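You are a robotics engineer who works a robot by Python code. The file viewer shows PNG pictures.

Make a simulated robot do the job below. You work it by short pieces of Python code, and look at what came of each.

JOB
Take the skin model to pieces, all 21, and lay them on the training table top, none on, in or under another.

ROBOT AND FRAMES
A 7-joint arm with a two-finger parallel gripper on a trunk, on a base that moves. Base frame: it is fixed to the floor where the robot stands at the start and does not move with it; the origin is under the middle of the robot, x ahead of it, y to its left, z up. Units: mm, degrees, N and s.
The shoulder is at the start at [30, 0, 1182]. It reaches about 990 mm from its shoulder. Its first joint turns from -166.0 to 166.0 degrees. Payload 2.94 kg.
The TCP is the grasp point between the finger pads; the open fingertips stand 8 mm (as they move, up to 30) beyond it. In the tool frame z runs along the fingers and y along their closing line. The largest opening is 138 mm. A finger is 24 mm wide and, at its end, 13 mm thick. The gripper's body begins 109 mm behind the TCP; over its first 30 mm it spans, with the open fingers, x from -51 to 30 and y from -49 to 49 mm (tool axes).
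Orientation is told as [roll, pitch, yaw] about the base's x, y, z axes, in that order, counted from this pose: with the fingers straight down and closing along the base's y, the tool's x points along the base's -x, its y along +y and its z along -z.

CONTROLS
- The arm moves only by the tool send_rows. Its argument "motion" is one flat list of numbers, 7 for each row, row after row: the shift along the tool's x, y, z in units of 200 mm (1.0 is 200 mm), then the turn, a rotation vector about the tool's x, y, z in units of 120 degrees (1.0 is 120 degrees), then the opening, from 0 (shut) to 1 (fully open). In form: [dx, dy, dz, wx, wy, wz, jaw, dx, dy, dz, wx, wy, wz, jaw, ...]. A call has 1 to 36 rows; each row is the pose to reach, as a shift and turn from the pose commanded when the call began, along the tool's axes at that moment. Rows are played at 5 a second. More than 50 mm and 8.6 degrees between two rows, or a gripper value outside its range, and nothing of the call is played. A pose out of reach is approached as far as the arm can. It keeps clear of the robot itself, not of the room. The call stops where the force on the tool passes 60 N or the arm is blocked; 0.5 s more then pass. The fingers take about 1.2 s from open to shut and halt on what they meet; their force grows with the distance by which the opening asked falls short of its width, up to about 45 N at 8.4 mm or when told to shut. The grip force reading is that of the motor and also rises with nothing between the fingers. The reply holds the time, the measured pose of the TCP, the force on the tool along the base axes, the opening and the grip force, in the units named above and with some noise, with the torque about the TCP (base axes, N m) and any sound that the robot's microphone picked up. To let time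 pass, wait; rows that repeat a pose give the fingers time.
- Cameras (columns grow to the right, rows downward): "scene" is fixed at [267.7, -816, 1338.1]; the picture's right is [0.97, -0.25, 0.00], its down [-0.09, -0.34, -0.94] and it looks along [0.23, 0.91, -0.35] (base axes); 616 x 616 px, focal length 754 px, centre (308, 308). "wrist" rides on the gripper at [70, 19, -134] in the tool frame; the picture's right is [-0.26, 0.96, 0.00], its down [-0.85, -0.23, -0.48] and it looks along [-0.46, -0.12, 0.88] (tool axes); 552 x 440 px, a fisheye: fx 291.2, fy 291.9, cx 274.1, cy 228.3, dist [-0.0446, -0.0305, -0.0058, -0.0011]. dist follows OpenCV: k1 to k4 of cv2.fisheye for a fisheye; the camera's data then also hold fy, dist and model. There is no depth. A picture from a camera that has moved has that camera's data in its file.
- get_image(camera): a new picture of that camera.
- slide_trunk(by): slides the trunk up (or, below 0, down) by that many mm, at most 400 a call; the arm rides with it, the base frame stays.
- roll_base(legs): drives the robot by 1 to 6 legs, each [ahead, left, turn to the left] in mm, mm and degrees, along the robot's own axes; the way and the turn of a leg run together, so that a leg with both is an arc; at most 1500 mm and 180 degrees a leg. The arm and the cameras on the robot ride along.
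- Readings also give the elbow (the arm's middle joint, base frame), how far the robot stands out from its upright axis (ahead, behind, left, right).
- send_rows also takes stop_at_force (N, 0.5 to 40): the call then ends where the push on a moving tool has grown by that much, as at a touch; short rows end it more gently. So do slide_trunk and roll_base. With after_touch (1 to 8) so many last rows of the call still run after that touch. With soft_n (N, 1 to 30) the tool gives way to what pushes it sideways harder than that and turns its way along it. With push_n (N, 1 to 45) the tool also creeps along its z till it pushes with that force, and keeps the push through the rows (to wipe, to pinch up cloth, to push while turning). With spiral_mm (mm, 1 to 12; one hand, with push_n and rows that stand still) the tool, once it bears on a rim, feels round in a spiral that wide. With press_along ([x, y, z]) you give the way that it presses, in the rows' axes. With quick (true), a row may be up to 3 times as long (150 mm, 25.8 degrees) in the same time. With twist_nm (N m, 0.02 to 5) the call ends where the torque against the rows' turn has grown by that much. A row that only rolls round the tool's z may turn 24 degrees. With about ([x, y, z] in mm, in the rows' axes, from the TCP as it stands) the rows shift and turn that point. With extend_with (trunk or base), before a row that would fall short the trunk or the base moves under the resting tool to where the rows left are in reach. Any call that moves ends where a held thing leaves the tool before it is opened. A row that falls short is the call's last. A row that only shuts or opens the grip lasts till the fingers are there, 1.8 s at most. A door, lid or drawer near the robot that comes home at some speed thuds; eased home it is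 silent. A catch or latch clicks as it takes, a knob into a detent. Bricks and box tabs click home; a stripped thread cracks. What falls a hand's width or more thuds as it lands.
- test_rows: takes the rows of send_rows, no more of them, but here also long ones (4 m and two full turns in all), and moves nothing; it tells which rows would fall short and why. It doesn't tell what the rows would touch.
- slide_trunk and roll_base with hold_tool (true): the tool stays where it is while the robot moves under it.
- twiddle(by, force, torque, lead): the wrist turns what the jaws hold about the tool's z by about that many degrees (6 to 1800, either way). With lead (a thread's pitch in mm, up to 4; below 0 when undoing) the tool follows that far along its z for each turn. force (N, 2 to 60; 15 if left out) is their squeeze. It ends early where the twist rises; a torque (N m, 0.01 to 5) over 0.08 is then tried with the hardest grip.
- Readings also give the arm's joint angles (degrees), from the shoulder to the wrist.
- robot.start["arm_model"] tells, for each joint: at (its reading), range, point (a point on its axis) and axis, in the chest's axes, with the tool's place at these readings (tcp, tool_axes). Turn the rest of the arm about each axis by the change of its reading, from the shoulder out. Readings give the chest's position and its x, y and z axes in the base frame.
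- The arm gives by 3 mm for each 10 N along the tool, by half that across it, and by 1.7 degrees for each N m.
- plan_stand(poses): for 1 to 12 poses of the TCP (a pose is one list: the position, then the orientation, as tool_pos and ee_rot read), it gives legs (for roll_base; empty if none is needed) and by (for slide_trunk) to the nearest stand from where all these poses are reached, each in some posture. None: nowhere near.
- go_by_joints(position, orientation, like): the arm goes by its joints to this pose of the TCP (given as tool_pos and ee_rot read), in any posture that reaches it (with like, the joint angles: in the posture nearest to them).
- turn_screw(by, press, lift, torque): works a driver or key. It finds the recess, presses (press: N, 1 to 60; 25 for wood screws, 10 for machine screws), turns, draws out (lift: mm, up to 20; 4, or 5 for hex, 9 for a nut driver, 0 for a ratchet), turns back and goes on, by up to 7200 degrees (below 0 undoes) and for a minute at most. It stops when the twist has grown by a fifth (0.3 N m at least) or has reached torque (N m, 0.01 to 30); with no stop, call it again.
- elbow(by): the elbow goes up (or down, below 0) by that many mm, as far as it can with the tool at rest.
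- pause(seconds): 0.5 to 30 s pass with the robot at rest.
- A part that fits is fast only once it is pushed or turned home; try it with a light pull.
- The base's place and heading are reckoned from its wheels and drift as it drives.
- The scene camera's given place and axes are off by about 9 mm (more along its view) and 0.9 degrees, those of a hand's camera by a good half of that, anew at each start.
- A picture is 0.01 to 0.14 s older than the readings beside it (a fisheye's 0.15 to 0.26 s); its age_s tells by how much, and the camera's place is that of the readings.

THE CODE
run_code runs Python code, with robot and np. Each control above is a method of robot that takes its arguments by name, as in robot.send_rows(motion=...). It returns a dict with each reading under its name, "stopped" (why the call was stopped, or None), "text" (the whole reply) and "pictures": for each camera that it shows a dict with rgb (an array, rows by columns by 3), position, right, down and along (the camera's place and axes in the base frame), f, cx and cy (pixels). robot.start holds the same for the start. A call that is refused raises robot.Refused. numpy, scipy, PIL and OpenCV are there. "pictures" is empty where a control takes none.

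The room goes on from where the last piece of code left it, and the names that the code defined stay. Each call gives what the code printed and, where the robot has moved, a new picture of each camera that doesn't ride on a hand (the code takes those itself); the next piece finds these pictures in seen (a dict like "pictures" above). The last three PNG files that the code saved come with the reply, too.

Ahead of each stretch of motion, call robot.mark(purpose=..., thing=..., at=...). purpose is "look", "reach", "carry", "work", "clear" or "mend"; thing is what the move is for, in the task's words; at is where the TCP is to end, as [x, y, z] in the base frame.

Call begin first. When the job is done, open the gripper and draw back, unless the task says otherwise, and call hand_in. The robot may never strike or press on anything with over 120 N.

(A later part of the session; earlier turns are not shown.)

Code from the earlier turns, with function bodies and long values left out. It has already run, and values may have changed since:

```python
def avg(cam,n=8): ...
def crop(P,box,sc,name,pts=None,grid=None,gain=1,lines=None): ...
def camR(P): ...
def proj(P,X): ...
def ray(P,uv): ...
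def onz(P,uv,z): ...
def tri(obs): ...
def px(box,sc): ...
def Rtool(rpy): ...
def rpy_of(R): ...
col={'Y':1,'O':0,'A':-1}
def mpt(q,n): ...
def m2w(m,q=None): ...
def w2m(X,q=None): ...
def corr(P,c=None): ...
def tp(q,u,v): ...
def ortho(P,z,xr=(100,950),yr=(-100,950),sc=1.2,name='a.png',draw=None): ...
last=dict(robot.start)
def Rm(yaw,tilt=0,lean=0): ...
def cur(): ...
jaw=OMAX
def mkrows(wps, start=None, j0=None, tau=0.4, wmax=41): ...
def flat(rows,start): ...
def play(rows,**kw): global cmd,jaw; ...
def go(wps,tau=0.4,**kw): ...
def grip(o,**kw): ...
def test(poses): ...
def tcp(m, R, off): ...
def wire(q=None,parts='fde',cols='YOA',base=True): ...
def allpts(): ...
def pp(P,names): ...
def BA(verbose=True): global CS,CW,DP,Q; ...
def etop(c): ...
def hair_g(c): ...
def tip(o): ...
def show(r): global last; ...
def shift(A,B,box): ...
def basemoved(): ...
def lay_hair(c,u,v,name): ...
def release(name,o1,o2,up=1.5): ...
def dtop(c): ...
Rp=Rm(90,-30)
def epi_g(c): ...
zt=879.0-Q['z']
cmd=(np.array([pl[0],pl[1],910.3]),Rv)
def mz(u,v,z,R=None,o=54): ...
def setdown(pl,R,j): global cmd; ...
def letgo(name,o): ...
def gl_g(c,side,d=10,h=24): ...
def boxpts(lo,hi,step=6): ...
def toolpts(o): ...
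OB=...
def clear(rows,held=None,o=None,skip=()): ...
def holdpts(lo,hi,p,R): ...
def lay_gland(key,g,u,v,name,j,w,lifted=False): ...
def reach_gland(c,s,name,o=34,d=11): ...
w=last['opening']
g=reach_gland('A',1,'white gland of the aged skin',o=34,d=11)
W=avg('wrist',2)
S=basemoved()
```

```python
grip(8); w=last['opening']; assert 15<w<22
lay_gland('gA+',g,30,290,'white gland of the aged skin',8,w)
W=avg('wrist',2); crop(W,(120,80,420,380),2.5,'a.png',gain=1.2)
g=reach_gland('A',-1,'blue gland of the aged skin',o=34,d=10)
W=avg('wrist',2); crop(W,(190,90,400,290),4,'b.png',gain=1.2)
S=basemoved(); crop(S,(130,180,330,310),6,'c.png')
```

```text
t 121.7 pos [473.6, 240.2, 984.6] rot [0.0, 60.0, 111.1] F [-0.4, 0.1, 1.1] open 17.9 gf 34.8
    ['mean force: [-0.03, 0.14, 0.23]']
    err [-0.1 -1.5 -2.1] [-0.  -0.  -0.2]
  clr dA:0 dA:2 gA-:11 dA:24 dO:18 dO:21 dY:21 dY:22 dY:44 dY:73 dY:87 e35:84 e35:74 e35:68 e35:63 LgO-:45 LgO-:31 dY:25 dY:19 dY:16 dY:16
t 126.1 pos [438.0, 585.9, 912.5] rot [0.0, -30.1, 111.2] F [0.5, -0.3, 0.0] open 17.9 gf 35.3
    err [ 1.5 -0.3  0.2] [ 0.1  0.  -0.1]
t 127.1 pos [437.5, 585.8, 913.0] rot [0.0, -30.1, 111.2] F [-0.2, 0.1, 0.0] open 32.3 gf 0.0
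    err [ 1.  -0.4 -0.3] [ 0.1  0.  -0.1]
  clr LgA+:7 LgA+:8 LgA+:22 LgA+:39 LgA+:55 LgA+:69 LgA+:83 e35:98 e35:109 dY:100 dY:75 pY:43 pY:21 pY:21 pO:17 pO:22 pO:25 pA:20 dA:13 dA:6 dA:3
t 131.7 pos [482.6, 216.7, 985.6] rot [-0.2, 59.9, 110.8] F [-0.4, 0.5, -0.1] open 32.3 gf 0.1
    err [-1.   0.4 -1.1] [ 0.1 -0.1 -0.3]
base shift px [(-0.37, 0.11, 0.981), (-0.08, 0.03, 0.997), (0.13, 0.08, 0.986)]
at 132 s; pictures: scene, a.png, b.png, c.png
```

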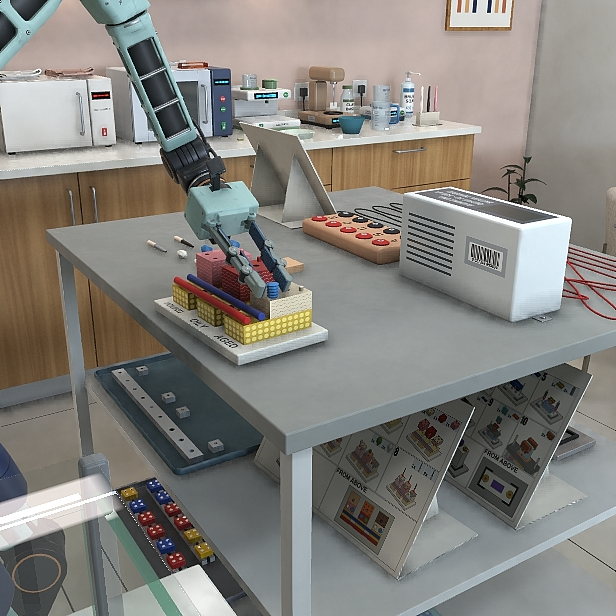

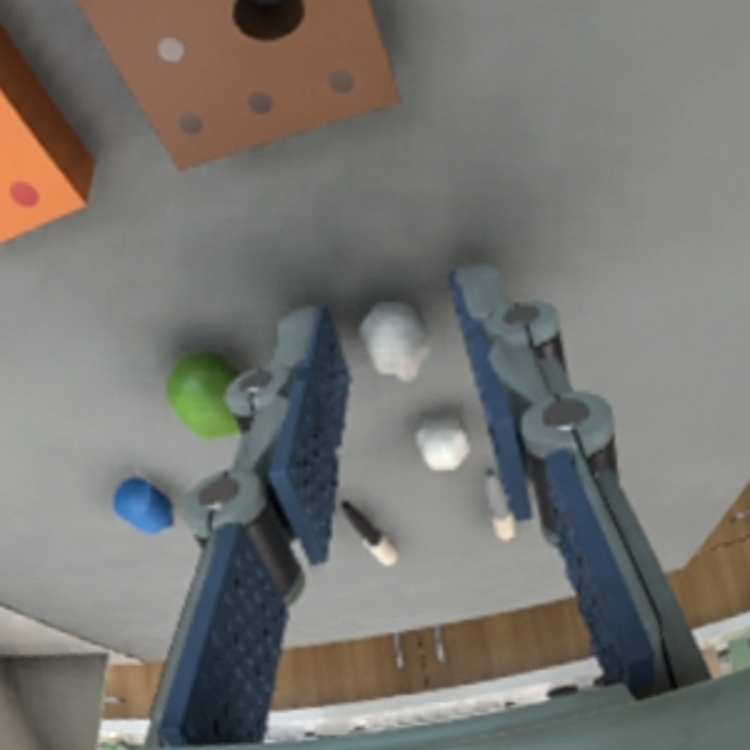

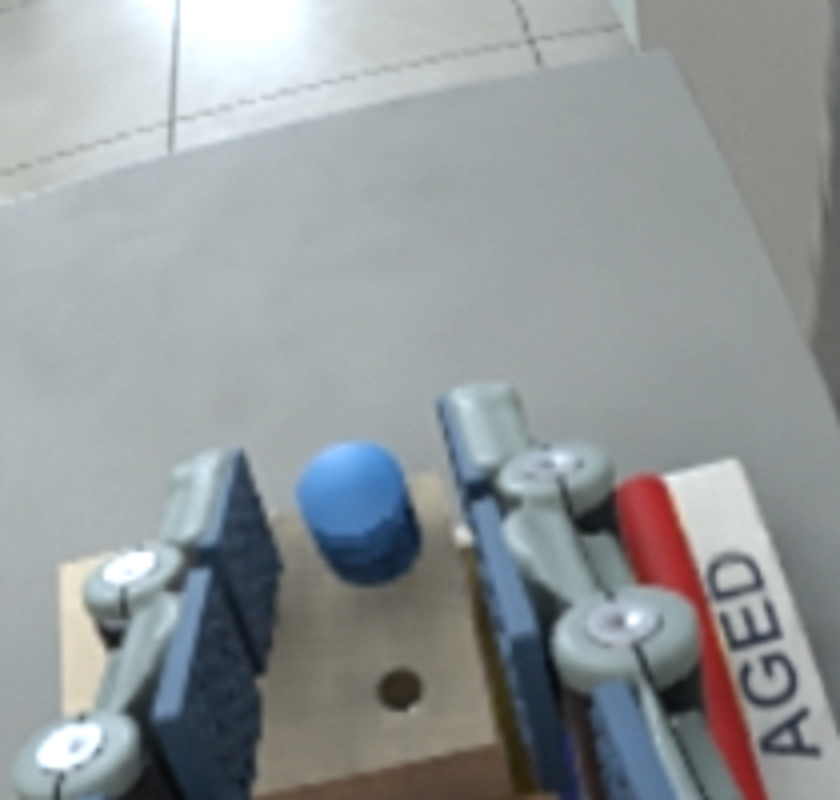

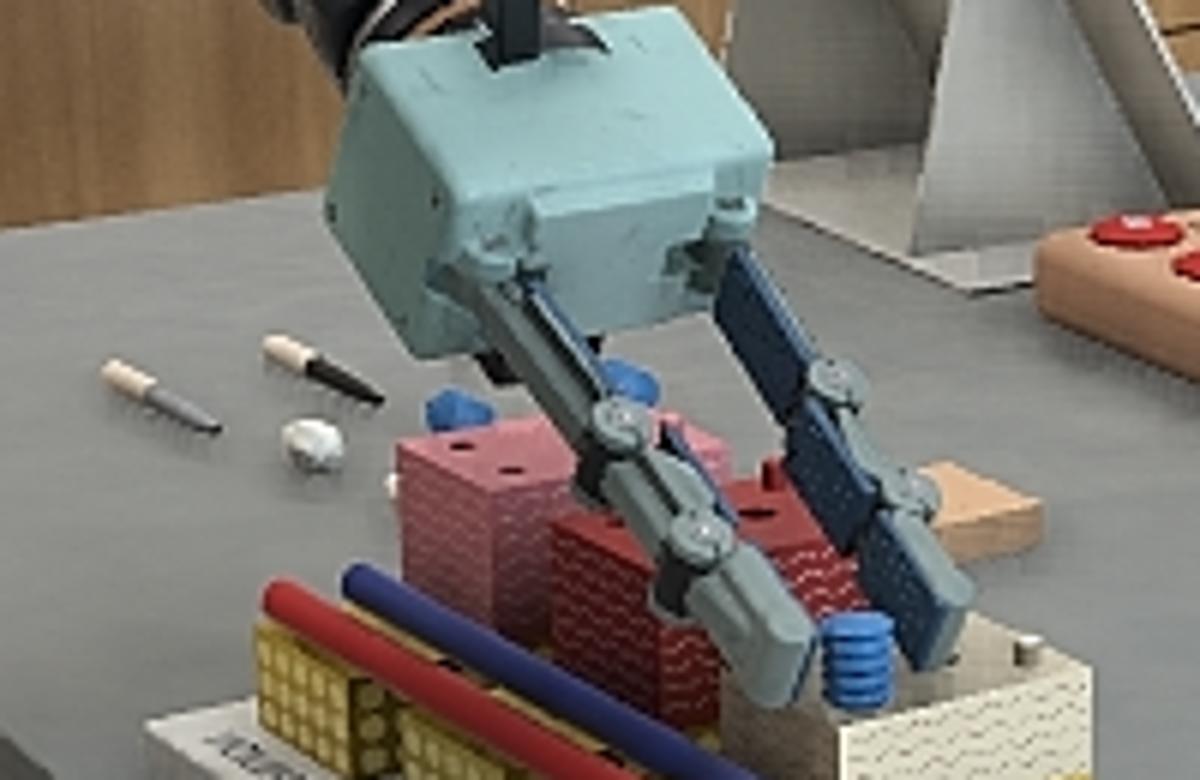

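```python
grip(8); w=last['opening']; assert 15<w<22
lay_gland('gA-',g,150,290,'blue gland of the aged skin',8,w)
W=avg('wrist',2); crop(W,(120,80,420,380),2.5,'a.png',gain=1.2)
Ru=Rm(90)
def der_g(c): return mz(-Q['Ld']/2,Q['p']*col[c],46 if c=='A' else 54,Ru,74.5)
g=der_g('A')
rows=mkrows([(cmd[0]+[0,0,42],Rp,jaw,100),(mz(70,130,112,Rm(90,-8)),Rm(90,-8),60,220),(g+[0,0,52],Ru,90,220),(g+[0,0,22],Ru,90,80)])
d=clear(rows); assert d.min()>5
robot.mark(purpose='reach',thing='dermis of the aged skin',at=g.tolist())
play(rows)
W6=avg('wrist',3); W6['pose']=cur(); crop(W6,(100,60,500,380),3,'b.png',gain=1.2,pts=pp(W6,['dAbl','dAfl','dAfr','dAbr','dOfr','dObr','rA','vA','bFA','bBA']))
S=basemoved(); crop(S,(130,180,350,370),5,'c.png')
```

```text
t 132.4 pos [482.5, 216.8, 985.5] rot [-0.2, 59.9, 111.1] F [-0.6, 0.2, 0.4] open 18.1 gf 42.5
    ['mean force: [0.15, -0.12, 0.16]']
    err [-1.1  0.5 -1.2] [ 0.1 -0.1 -0. ]
  clr dA:0 dA:1 dA:12 dA:21 dA:28 dO:20 dO:21 dY:24 pY:15 pY:26 dY:60 dY:80 e35:88 e35:77 LgO-:63 LgO-:48 LgO-:34 LgO-:30 LgO-:27 LgO-:27 LgO-:23 LgO-:20 LgO-:20
t 137.2 pos [548.6, 630.6, 911.7] rot [-0.1, -29.9, 111.3] F [-0.2, 0.6, -0.3] open 18.1 gf 41.9
    err [ 0.3  0.8 -0.6] [-0.1 -0.1 -0.1]
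t 138.2 pos [548.9, 630.0, 912.4] rot [0.0, -29.8, 111.4] F [0.0, -0.5, 0.7] open 32.5 gf 0.0
    err [ 0.6  0.2 -0.9] [-0.2 -0.1  0.1]
  clr LgA-:7 LgA-:9 LgA-:26 LgO-:49 e165:65 dY:84 dY:57 pY:36 pY:25 pO:24 pO:29 dO:29 pA:37 pA:24 pA:17 dA:15
t 142.1 pos [509.1, 216.8, 995.3] rot [0.0, -0.5, 111.3] F [0.9, 0.0, -0.4] open 88.5 gf 0.0
    err [ 1.1 -1.3 -0.3] [ 0.5  0.2 -0. ]
base shift px [(-0.24, 0.19, 0.982), (-0.02, 0.17, 0.991), (0.25, -0.07, 0.964)]
at 142 s; pictures: scene, a.png, b.png, c.png
```

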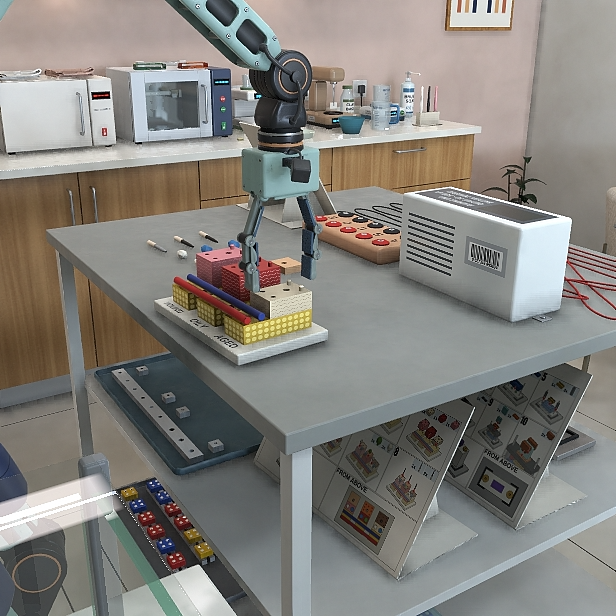

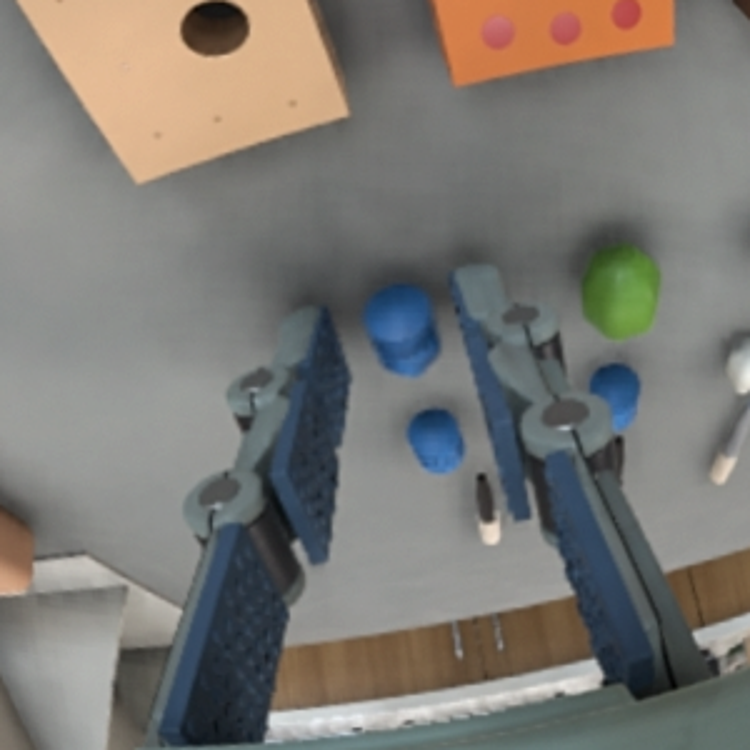

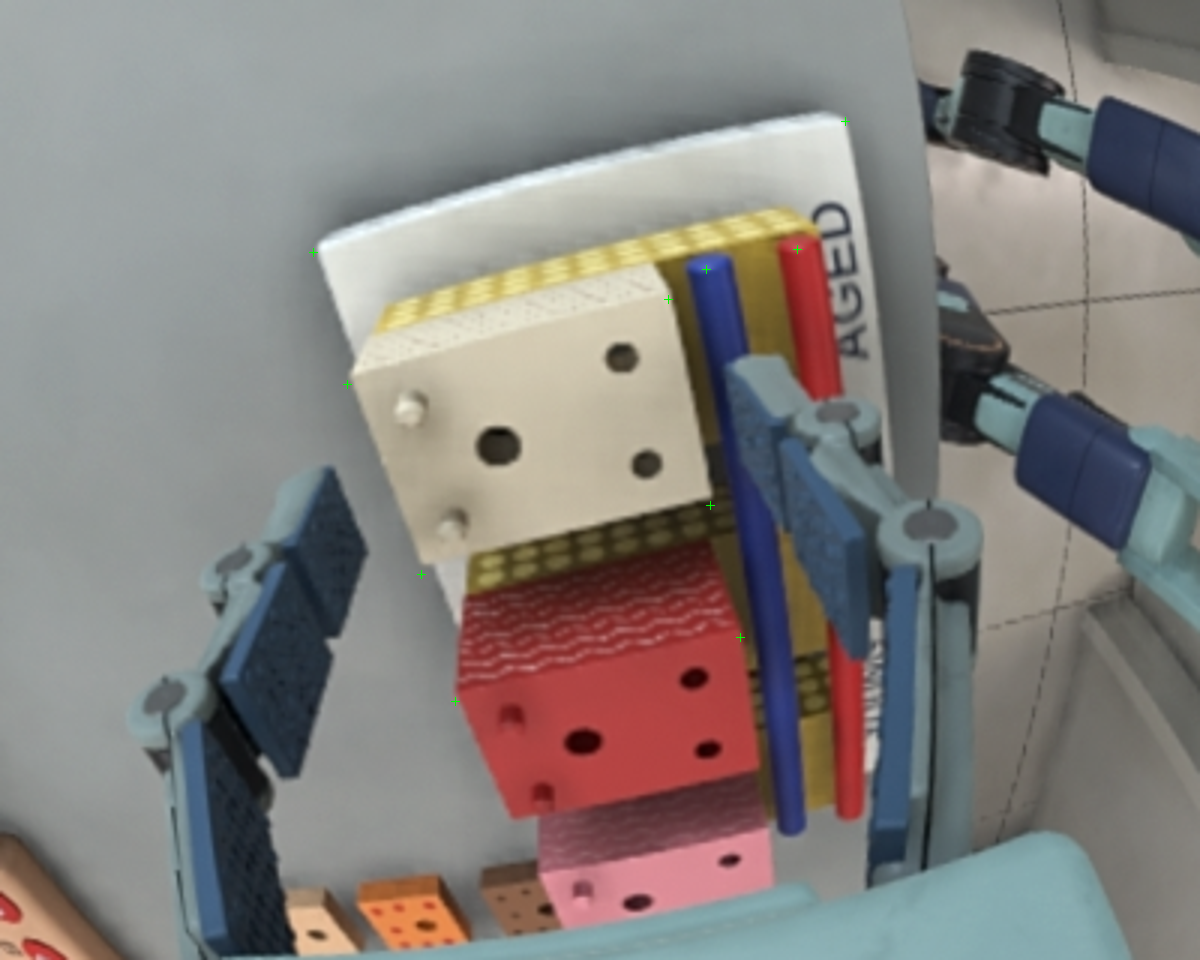

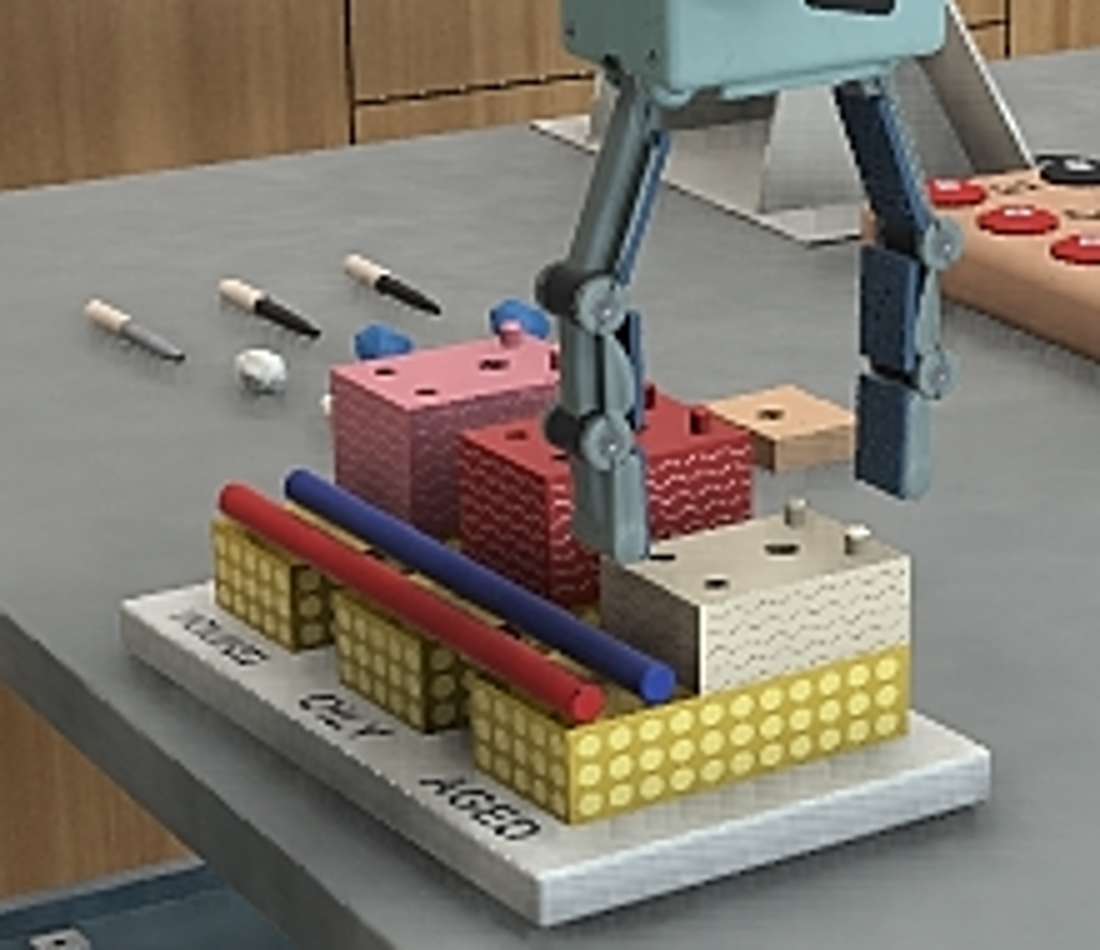

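```python
def der_g(c): return mz(-Q['Ld']/2-0.3,Q['p']*col[c]-1,46.5 if c=='A' else 54,Ru,74.5)
g=der_g('A')
go([(g,Ru,90,60)])
grip(65); assert 71<last['opening']<78
robot.mark(purpose='work',thing='dermis of the aged skin',at=(g+[0,0,26]).tolist())
r=go([(g+[0,0,26],Ru,65,45)])
S=basemoved(); crop(S,(190,220,350,370),6,'c.png')
```

```text
t 143.2 pos [508.1, 217.4, 974.3] rot [0.0, -0.5, 111.3] F [0.7, -1.5, 0.7] open 88.5 gf 0.0
    err [0.1 0.4 0.2] [ 0.5  0.2 -0. ]
t 144.0 pos [507.8, 215.7, 973.0] rot [0.0, -0.5, 111.3] F [0.1, -0.2, 0.0] open 74.7 gf 40.1
    ['mean force: [0.08, 0.14, 0.07]']
    err [-0.2 -1.3 -1.1] [ 0.5  0.2 -0. ]
t 145.3 pos [508.2, 216.2, 999.5] rot [0.0, -0.5, 111.3] F [0.3, 0.4, -1.6] open 74.7 gf 40.3
    err [ 0.2 -0.8 -0.6] [ 0.5  0.2 -0. ]
base shift px [(-0.24, 0.17, 0.981), (-0.07, 0.14, 0.992), (0.23, -0.08, 0.964)]
at 145 s; pictures: scene, c.png
```

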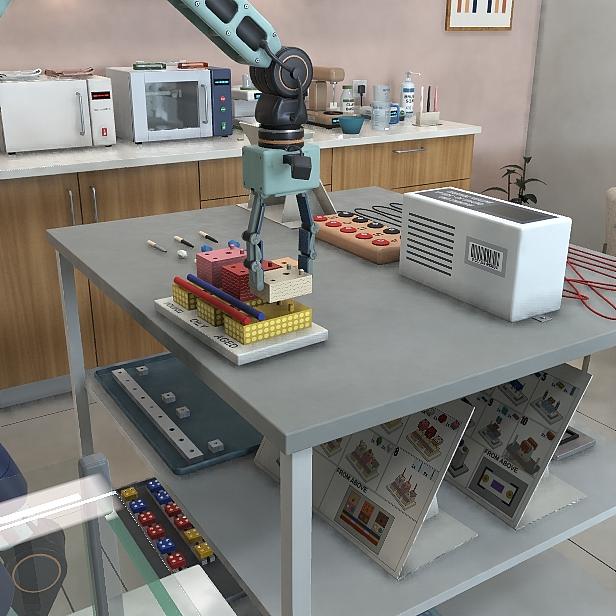

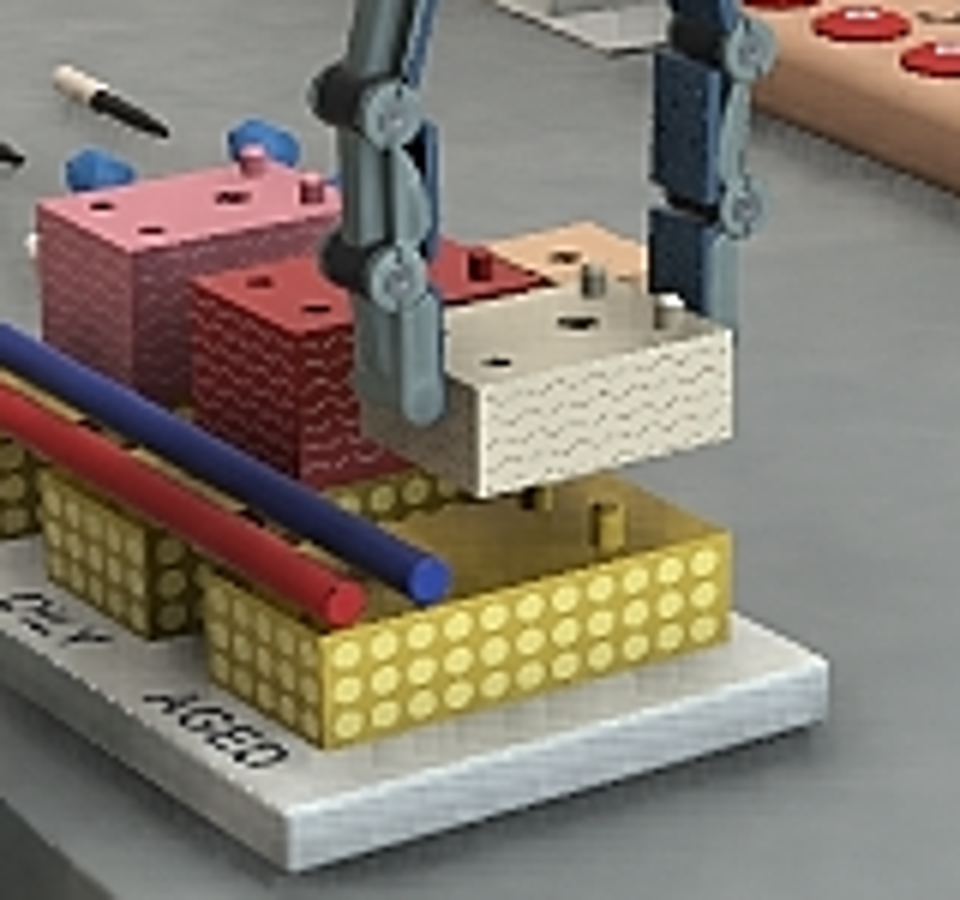

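```python
for c in 'YOA':
    v=Q['p']*col[c]; OB['q'+c]=([-40,v-21,Q['hf']],[-22,v+21,Q['hf']+12])
def lay_der(c,g,u,v,name,lifted=False):
    lo,hi=OB.pop('d'+c); OB.pop('p'+c); H=holdpts(lo,hi,g,Ru); hz=w2m(g)[2]-tip(74.5)-Q['hf']
    pl=mz(u,v,zt+hz,Ru,74.5); top=g[2]+27
    wp=[] if lifted else [(g+[0,0,29],Ru,65,55)]
    m=mz(-37+(u+37)*0.75,v+45,0,Ru,74.5); m[2]=top
    wp+=[(m,Ru,65,200),(pl+[0,0,34],Ru,65,160),(pl+[0,0,3],Ru,65,70)]
    rows=mkrows(wp); d=clear(rows,H,74.5); assert d[3:].min()>6
    robot.mark(purpose='carry',thing=name,at=pl.tolist())
    r=play(rows); assert not r['stopped']
    setdown(pl,Ru,65); letgo(name,90)
    OB['Ld'+c]=([u-38,v-27,zt],[u+38,v+27,zt+Q['hd'+c]+9])
def reach_der(c,name):
    g=der_g(c); a=cmd[0]+[0,0,40]; b=g+[0,0,44]; m=(a+b)/2; m[2]=b[2]+2
    rows=mkrows([(a,Ru,90,110),(m,Ru,90,200),(b,Ru,90,200),(g,Ru,90,70)]); d=clear(rows); assert d.min()>4
    robot.mark(purpose='reach',thing=name,at=g.tolist())
    r=play(rows); assert not r['stopped']; return g
lay_der('A',g,-105,-205,'dermis of the aged skin',True)
g=reach_der('O','dermis of the oily skin')
W=avg('wrist',2); crop(W,(100,30,500,380),2.5,'a.png',gain=1.2)
grip(65); assert 71<last['opening']<78
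lay_der('O',g,3,-205,'dermis of the oily skin')
g=reach_der('Y','dermis of the young skin')
W=avg('wrist',2); crop(W,(100,30,500,380),2.5,'b.png',gain=1.2)
S=basemoved(); crop(S,(130,200,430,400),4,'c.png')
```

```text
clr blue:14 blue:14 red:15 red:34 base:39 base:42 base:43 base:43 base:43
t 147.6 pos [489.3, 80.1, 925.1] rot [0.2, 0.0, 111.4] F [0.0, -0.1, -1.1] open 74.7 gf 39.5
    err [ 0.3 -0.1 -1.5] [-0.1  0.2  0.1]
t 148.5 pos [489.7, 79.7, 923.3] rot [0.1, 0.0, 111.4] F [0.1, -0.6, 0.0] open 74.7 gf 39.8
    ["stopped in row 2: the force on the tool changed by as much as was asked; the commanded pose now lies on the row's line, as far along as the tool got"]
dz [ 0.7 -0.5 -0.3]
t 149.1 pos [489.7, 79.7, 923.3] rot [0.1, -0.1, 111.4] F [-0.4, 0.6, -0.7] open 90.2 gf 0.0
    ['mean force: [-0.24, -0.13, -0.16]']
    err [ 0.7 -0.5  0.2] [0.1 0.1 0.1]
  clr LdA:7 LdA:7 LdA:24 LdA:45 red:43 red:55 dO:40 pO:19 pO:18 dO:13 dO:8 dO:8 dO:8
t 152.1 pos [478.4, 293.8, 982.5] rot [0.1, -0.1, 111.4] F [0.6, 0.3, 0.4] open 90.2 gf 0.1
    err [ 0.7 -1.   0.9] [0.1 0.1 0.1]
t 152.8 pos [478.6, 293.9, 982.6] rot [0.1, -0.1, 111.4] F [0.2, -1.7, 0.5] open 75.0 gf 40.8
    ['mean force: [0.24, -0.1, -0.07]']
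    err [ 0.9 -0.9  1. ] [0.1 0.1 0.1]
  clr qO:0 qO:0 qO:9 qO:15 qA:16 qA:16 qA:15 fA:31 LdA:32 LdA:27 LdA:20 LdA:20 LdA:19
t 155.8 pos [591.1, 118.0, 935.0] rot [-0.1, 0.1, 111.3] F [0.0, 0.6, -0.6] open 75.0 gf 40.6
    err [ 1.5 -1.5  0.9] [-0.1 -0.1 -0. ]
t 156.9 pos [589.6, 119.1, 933.6] rot [-0.1, 0.0, 111.3] F [0.1, -0.5, -1.5] open 75.0 gf 41.1
    ["stopped in row 3: the force on the tool changed by as much as was asked; the commanded pose now lies on the row's line, as far along as the tool got"]
dz [ 0.  -0.4  2.5]
t 157.5 pos [589.7, 119.1, 933.7] rot [-0.1, 0.1, 111.3] F [-0.9, 0.2, -0.3] open 89.3 gf 0.1
    ['mean force: [0.14, 0.31, -0.76]']
    err [ 0.1 -0.4  0.3] [-0.1 -0.1 -0. ]
  clr LdO:7 LdO:7 LdO:16 LdO:31 blue:39 blue:49 blue:57 blue:60 dY:39 pY:26 pY:19 dY:12 dY:8 dY:8 dY:8
t 160.8 pos [447.7, 371.7, 980.8] rot [-0.1, 0.0, 111.3] F [-0.1, -0.6, -0.8] open 89.3 gf 0.0
    err [ 0.3 -0.9 -0.8] [ 0.  -0.1 -0. ]
base shift px [(-3.19, -1.61, 0.919), (-3.9, -2.78, 0.839), (0.04, -0.09, 0.979)]
at 161 s; pictures: scene, a.png, b.png, c.png
```

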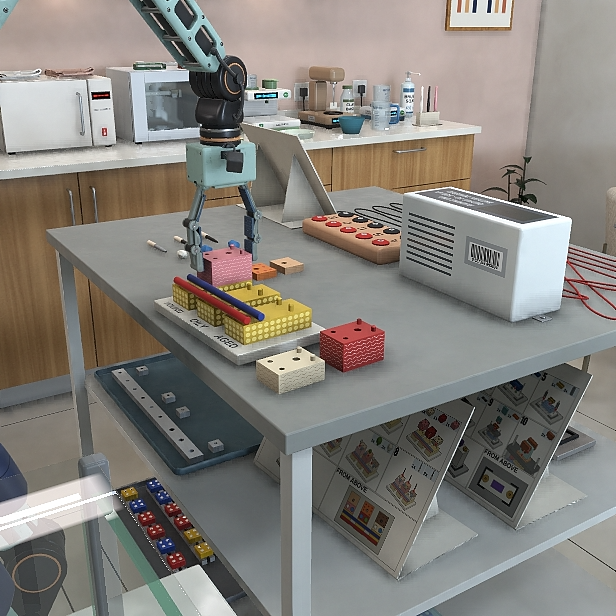

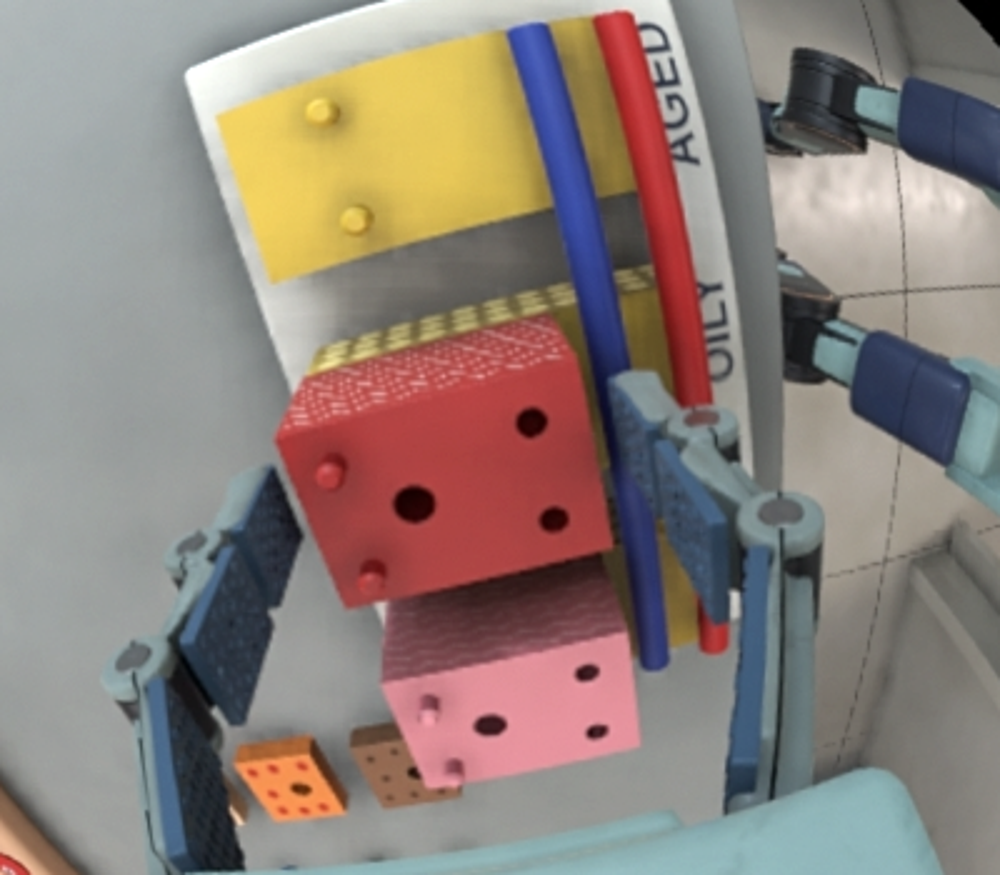

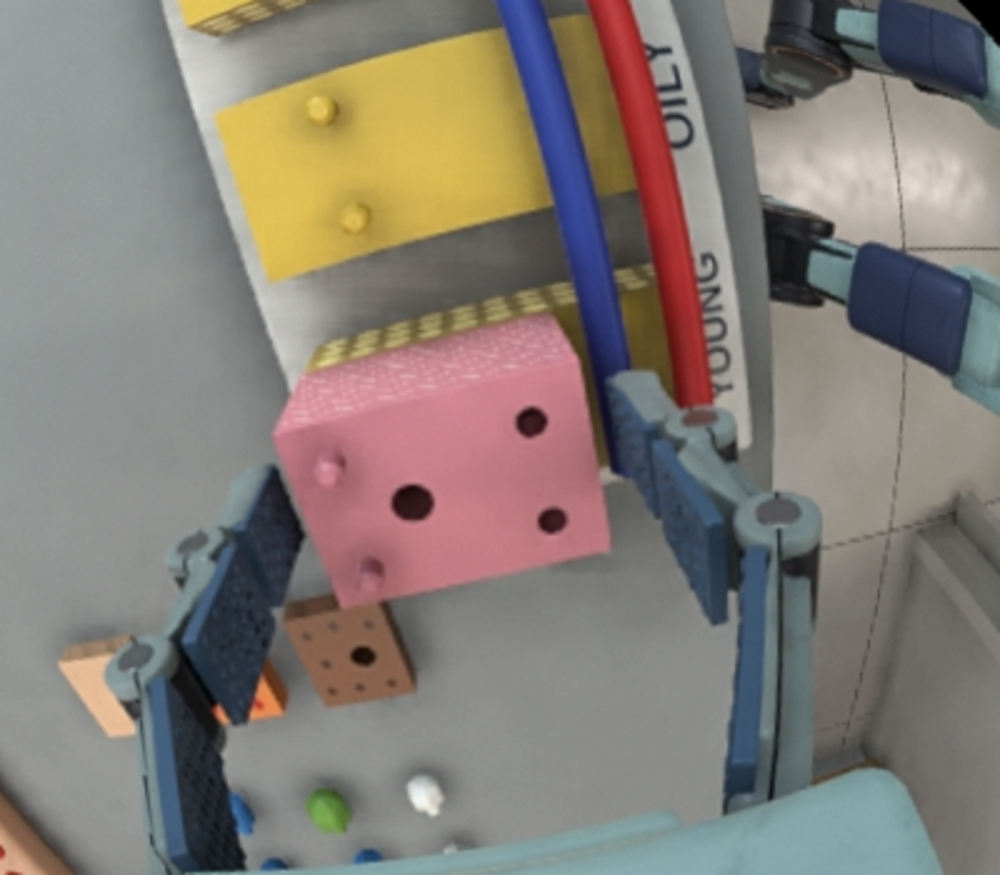

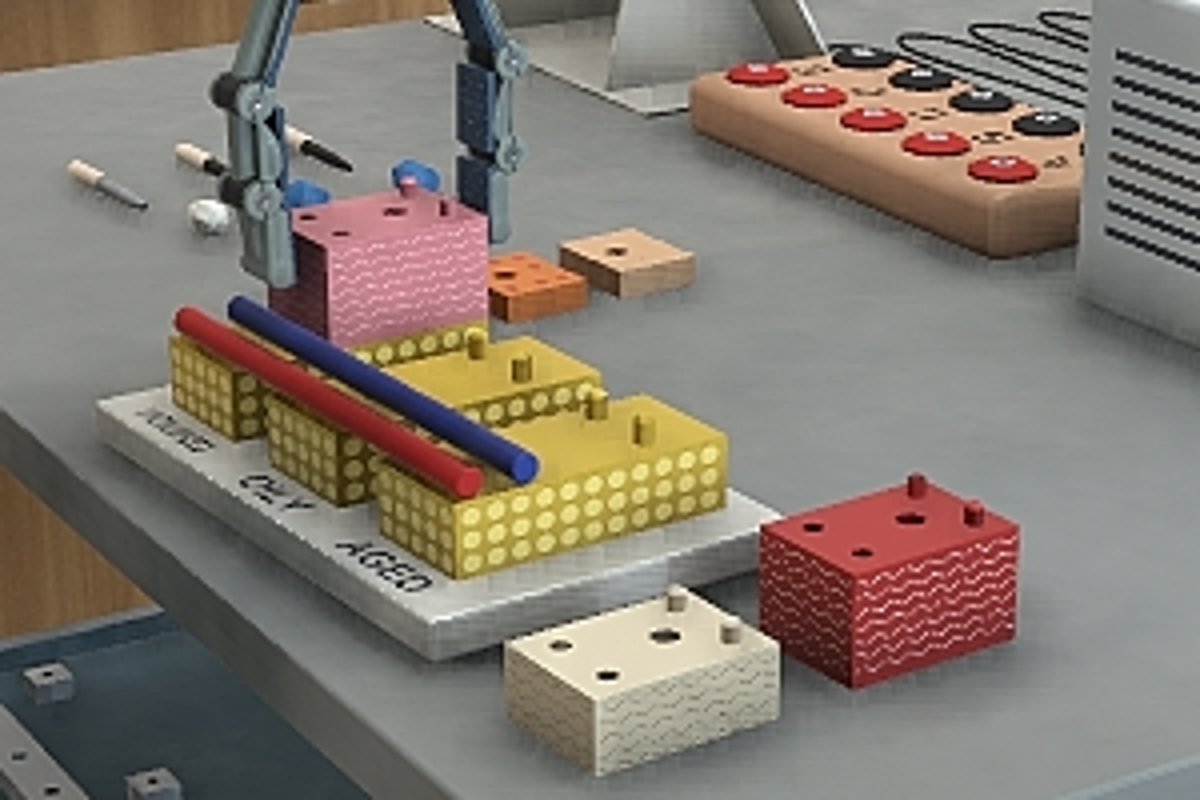

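```python
grip(65); assert 71<last['opening']<78
lay_der('Y',g,110,-200,'dermis of the young skin')
Rl=Rm(90,0,-40); VZ=36.7; VG=Q['p']/2-1.2
OB['red']=([Q['ru']-4.5,-109,32],[Q['ru']+4.5,109,41]); OB['blue']=([Q['vu']-4.5,-109,32],[Q['vu']+4.5,109,41])
def ves_g(u): return tcp([u,VG,VZ],Rl,[0,0,tip(10)-5.5])
g=ves_g(Q['vu']); pre=g-Rl[:,2]*24
rows=mkrows([(cmd[0]+[0,0,45],Ru,90,110),(g-Rl[:,2]*65,Rl,24,200),(pre,Rl,24,80)]); d=clear(rows); assert d.min()>3
robot.mark(purpose='reach',thing='blue vessel',at=g.tolist())
play(rows)
W7=avg('wrist',4); W7['pose']=cur(); crop(W7,(130,60,430,330),4,'a.png',gain=1.2,pts=pp(W7,['fObl','fOfl','fOfr','fObr','fYfr','fYbr','fYfl','rA','vA','rY','vY']))
S=basemoved(); crop(S,(150,210,330,350),7,'c.png')
clear(mkrows([(g,Rl,24,30)]),skip=['blue'])
```

```text
t 161.6 pos [447.8, 371.7, 981.1] rot [-0.1, 0.0, 111.3] F [0.6, -0.1, 1.2] open 75.5 gf 41.4
    ['mean force: [0.1, 0.22, 0.23]']
    err [ 0.4 -0.9 -0.5] [ 0.  -0.1 -0. ]
  clr qY:0 qY:0 qY:9 qY:15 qY:17 qO:16 qO:16 qA:24 fA:30 LdO:26 LdO:13 LdO:20 LdO:17 LdO:17 LdO:10 LdO:10
t 165.1 pos [688.6, 163.8, 932.8] rot [-0.1, 0.0, 111.3] F [0.8, 1.3, -1.3] open 75.5 gf 41.3
    err [ 1.2  0.8 -1.3] [ 0.  -0.1 -0. ]
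t 166.3 pos [688.4, 161.8, 931.5] rot [-0.1, 0.0, 111.3] F [0.4, -0.2, 1.0] open 75.5 gf 40.9
    ["stopped in row 4: the force on the tool changed by as much as was asked; the commanded pose now lies on the row's line, as far along as the tool got"]
dz [ 1.  -1.2  0.4]
t 166.9 pos [688.0, 161.8, 931.5] rot [-0.1, 0.0, 111.3] F [-0.3, 0.0, -0.1] open 89.4 gf 0.0
    ['mean force: [0.04, -0.05, 0.14]']
    err [ 0.6 -1.2  0.2] [ 0.  -0.1 -0. ]
  clr LdO:6 LdY:7 LdY:11 LdY:16 LdY:28 qA:39 qA:37 fO:36 qO:28 qO:19 qO:16 qO:11 fO:7 fO:5
t 170.1 pos [444.6, 326.4, 972.2] rot [40.0, -0.2, 111.2] F [0.4, -0.8, 0.1] open 24.4 gf 0.1
    err [ 0.5  0.1 -0.3] [ 0.2  0.1 -0.1]
base shift px [(-3.33, -1.88, 0.905), (-3.85, -2.71, 0.844), (0.06, -0.31, 0.951)]
  clr fO:4 fO:2 fO:2 fO:2 fO:2 fY:1 fY:0
at 170 s; pictures: scene, a.png, c.png
```

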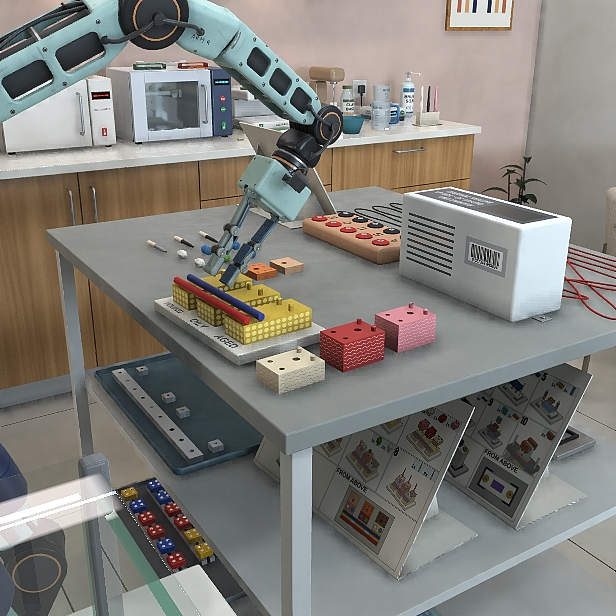

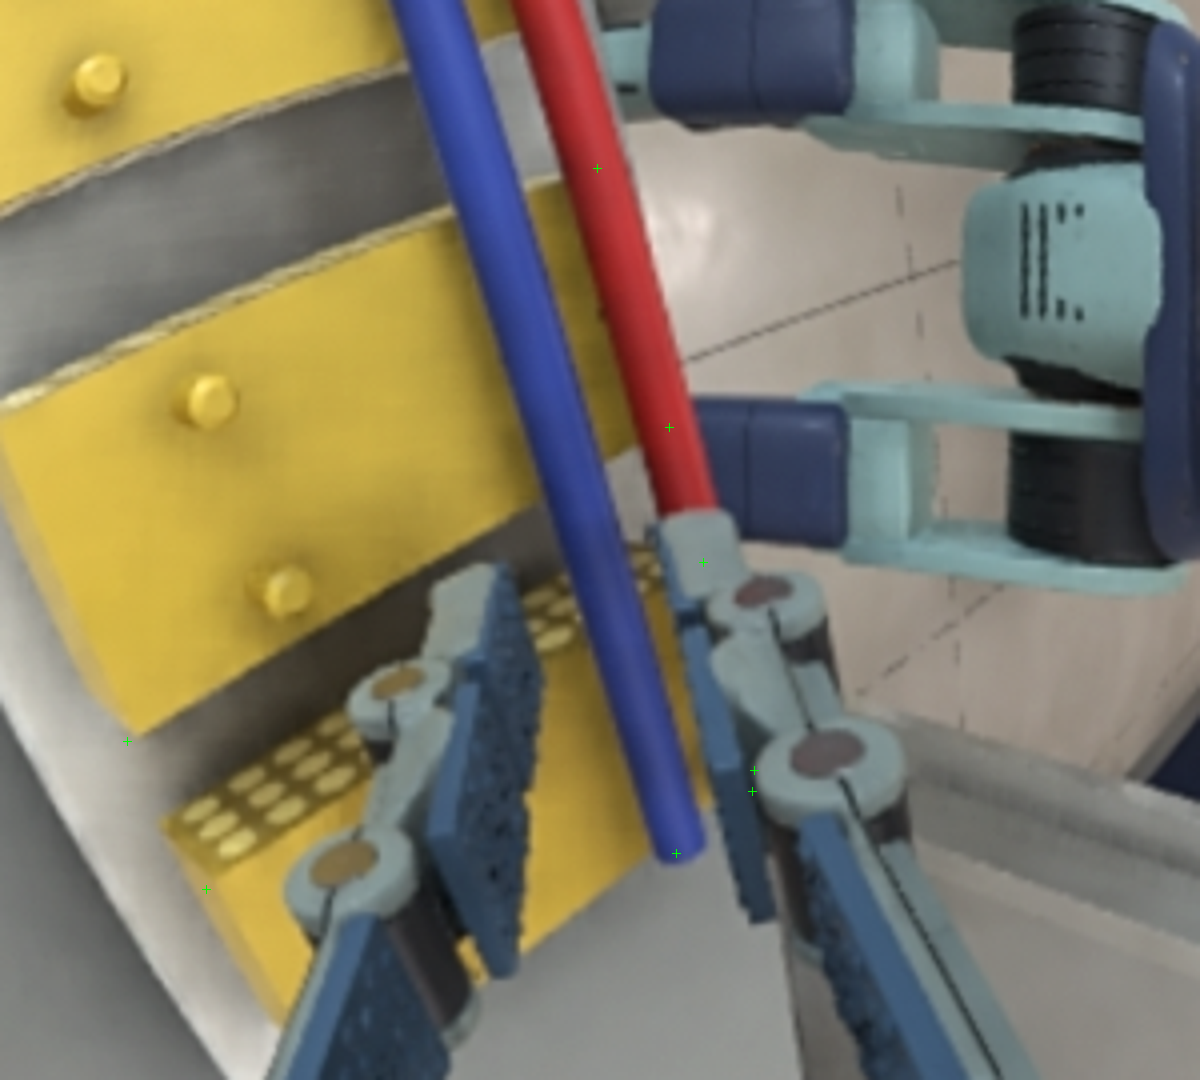

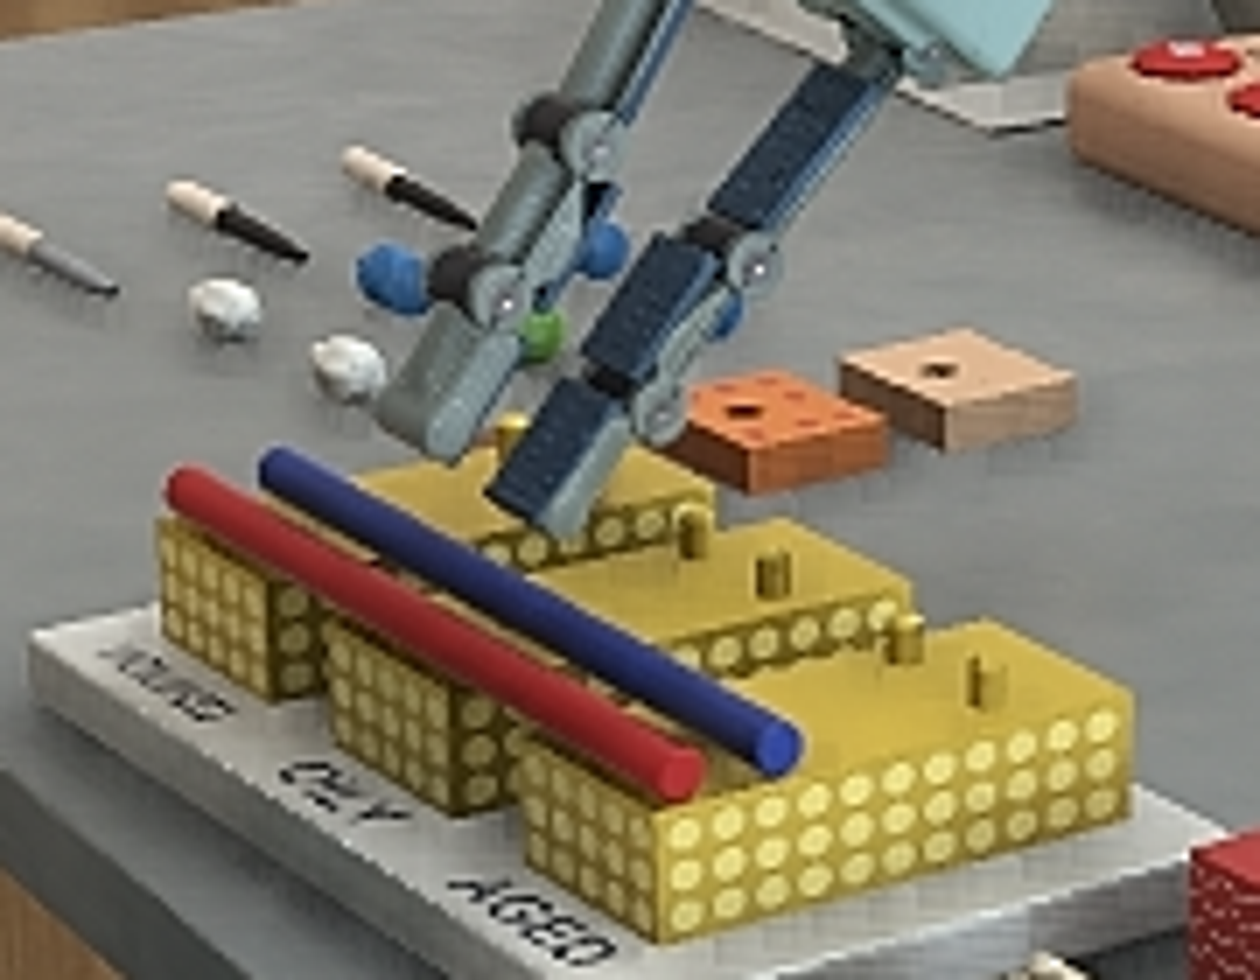

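```python
f=px((130,60),4); C=corr(W7); p,R=W7['pose']
for n,a in {'Ol1':(143,738),'Ol2':(540,503),'Yr1':(222,880),'Yr2':(575,650)}.items():
    X=onz(C,f(*a),Q['z']+Q['hf']); print(n,w2m(X),R.T@(X-p))
im=W7['rgb'].astype(int)
for row in(120,150,180,200):
    for nm,m in(('blue',(im[row,:,2]-im[row,:,0]>15)),('red',(im[row,:,0]-im[row,:,1]>55))):
        xs=[x for x in np.where(m)[0] if (230<x<290 if nm=='blue' else 265<x<312)]
        if xs:
            a=ray(C,(xs[0]-.5,row)); b=ray(C,(xs[-1]+.5,row)); X=onz(C,((xs[0]+xs[-1])/2,row),Q['z']+VZ)
            print(nm,row,xs[0],xs[-1],w2m(X),R.T@(X-p),'dia',round(np.linalg.norm(a-b)*np.linalg.norm(X-C['position'])*0.96,1))
```

```text
Ol1 [-2.5 27.7 29.6] [ 12.8 -69.   -2.3]
Ol2 [-85.   27.5  29.6] [13.1 -5.9 50.7]
Yr1 [-3.1 56.9 29.6] [-16.4 -68.6  -1.8]
Yr2 [-82.7  57.4  29.6] [-16.7  -7.6  49.4]
blue 120 247 263 [-88.6 -20.5  36.7] [61.2  1.5 47.4] dia 10.9
red 120 277 291 [-112.9  -13.1   36.7] [53.8 20.1 63. ] dia 10.3
blue 150 256 272 [-88.6   1.4  36.7] [39.2  1.5 47.4] dia 11.1
red 150 285 299 [-112.6   10.4   36.7] [30.3 19.9 63. ] dia 10.6
blue 180 266 281 [-89.   24.4  36.7] [16.2  1.8 47.8] dia 10.9
red 180 294 306 [-112.7   35.    36.7] [ 5.7 19.9 63.1] dia 9.6
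blue 200 271 286 [-88.2  40.1  36.7] [ 0.6  1.2 47.4] dia 11.2
at 170 s; pictures: none, as the robot has not moved
```

```python
Rl=Rm(90,0,-37); VZ=37.0; VG=42.2
def ves_g(u): return tcp([u,VG,VZ],Rl,[0,0,tip(10)-5.0])
g=ves_g(-88.2)
rows=mkrows([(g-Rl[:,2]*14,Rl,21,25),(g,Rl,21,25)],tau=0.2); clear(rows,skip=['blue'])
r=play(rows,stop_at_force=3)
W=avg('wrist',3); crop(W,(180,110,400,310),5,'a.png',gain=1.2)
S=avg('scene',3); crop(S,(160,230,280,340),8,'b.png')
assert not r['stopped']
grip(0); assert 8<last['opening']<13
robot.mark(purpose='work',thing='blue vessel',at=(g+[0,0,24]).tolist())
r=go([(g+[0,0,24],Rl,0,25)],tau=0.2,stop_at_force=10)
S=basemoved(); crop(S,(150,220,310,360),7,'c.png')
```

```text
clr fO:4 fO:3 fY:2 fY:2 fY:2 fY:2
t 171.8 pos [426.3, 320.4, 955.8] rot [36.8, 0.0, 111.2] F [0.6, -0.1, -0.3] open 21.1 gf 0.1
    err [-1.5 -1.3  0.3] [ 0.1 -0.2 -0.1]
t 172.6 pos [426.2, 320.7, 956.0] rot [37.0, 0.0, 111.1] F [-0.2, -0.1, 0.3] open 12.0 gf 44.2
    ['mean force: [0.08, 0.16, 0.04]']
    err [-1.6 -1.   0.5] [ 0.   0.  -0.2]
t 174.3 pos [428.3, 320.8, 979.0] rot [36.9, 0.0, 111.2] F [0.4, -0.5, -0.4] open 12.0 gf 44.8
    err [ 0.5 -0.9 -0.5] [ 0.  -0.1 -0.1]
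base shift px [(-3.24, -1.78, 0.912), (-3.87, -2.77, 0.844), (0.05, -0.31, 0.955)]
at 174 s; pictures: scene, a.png, b.png, c.png
```

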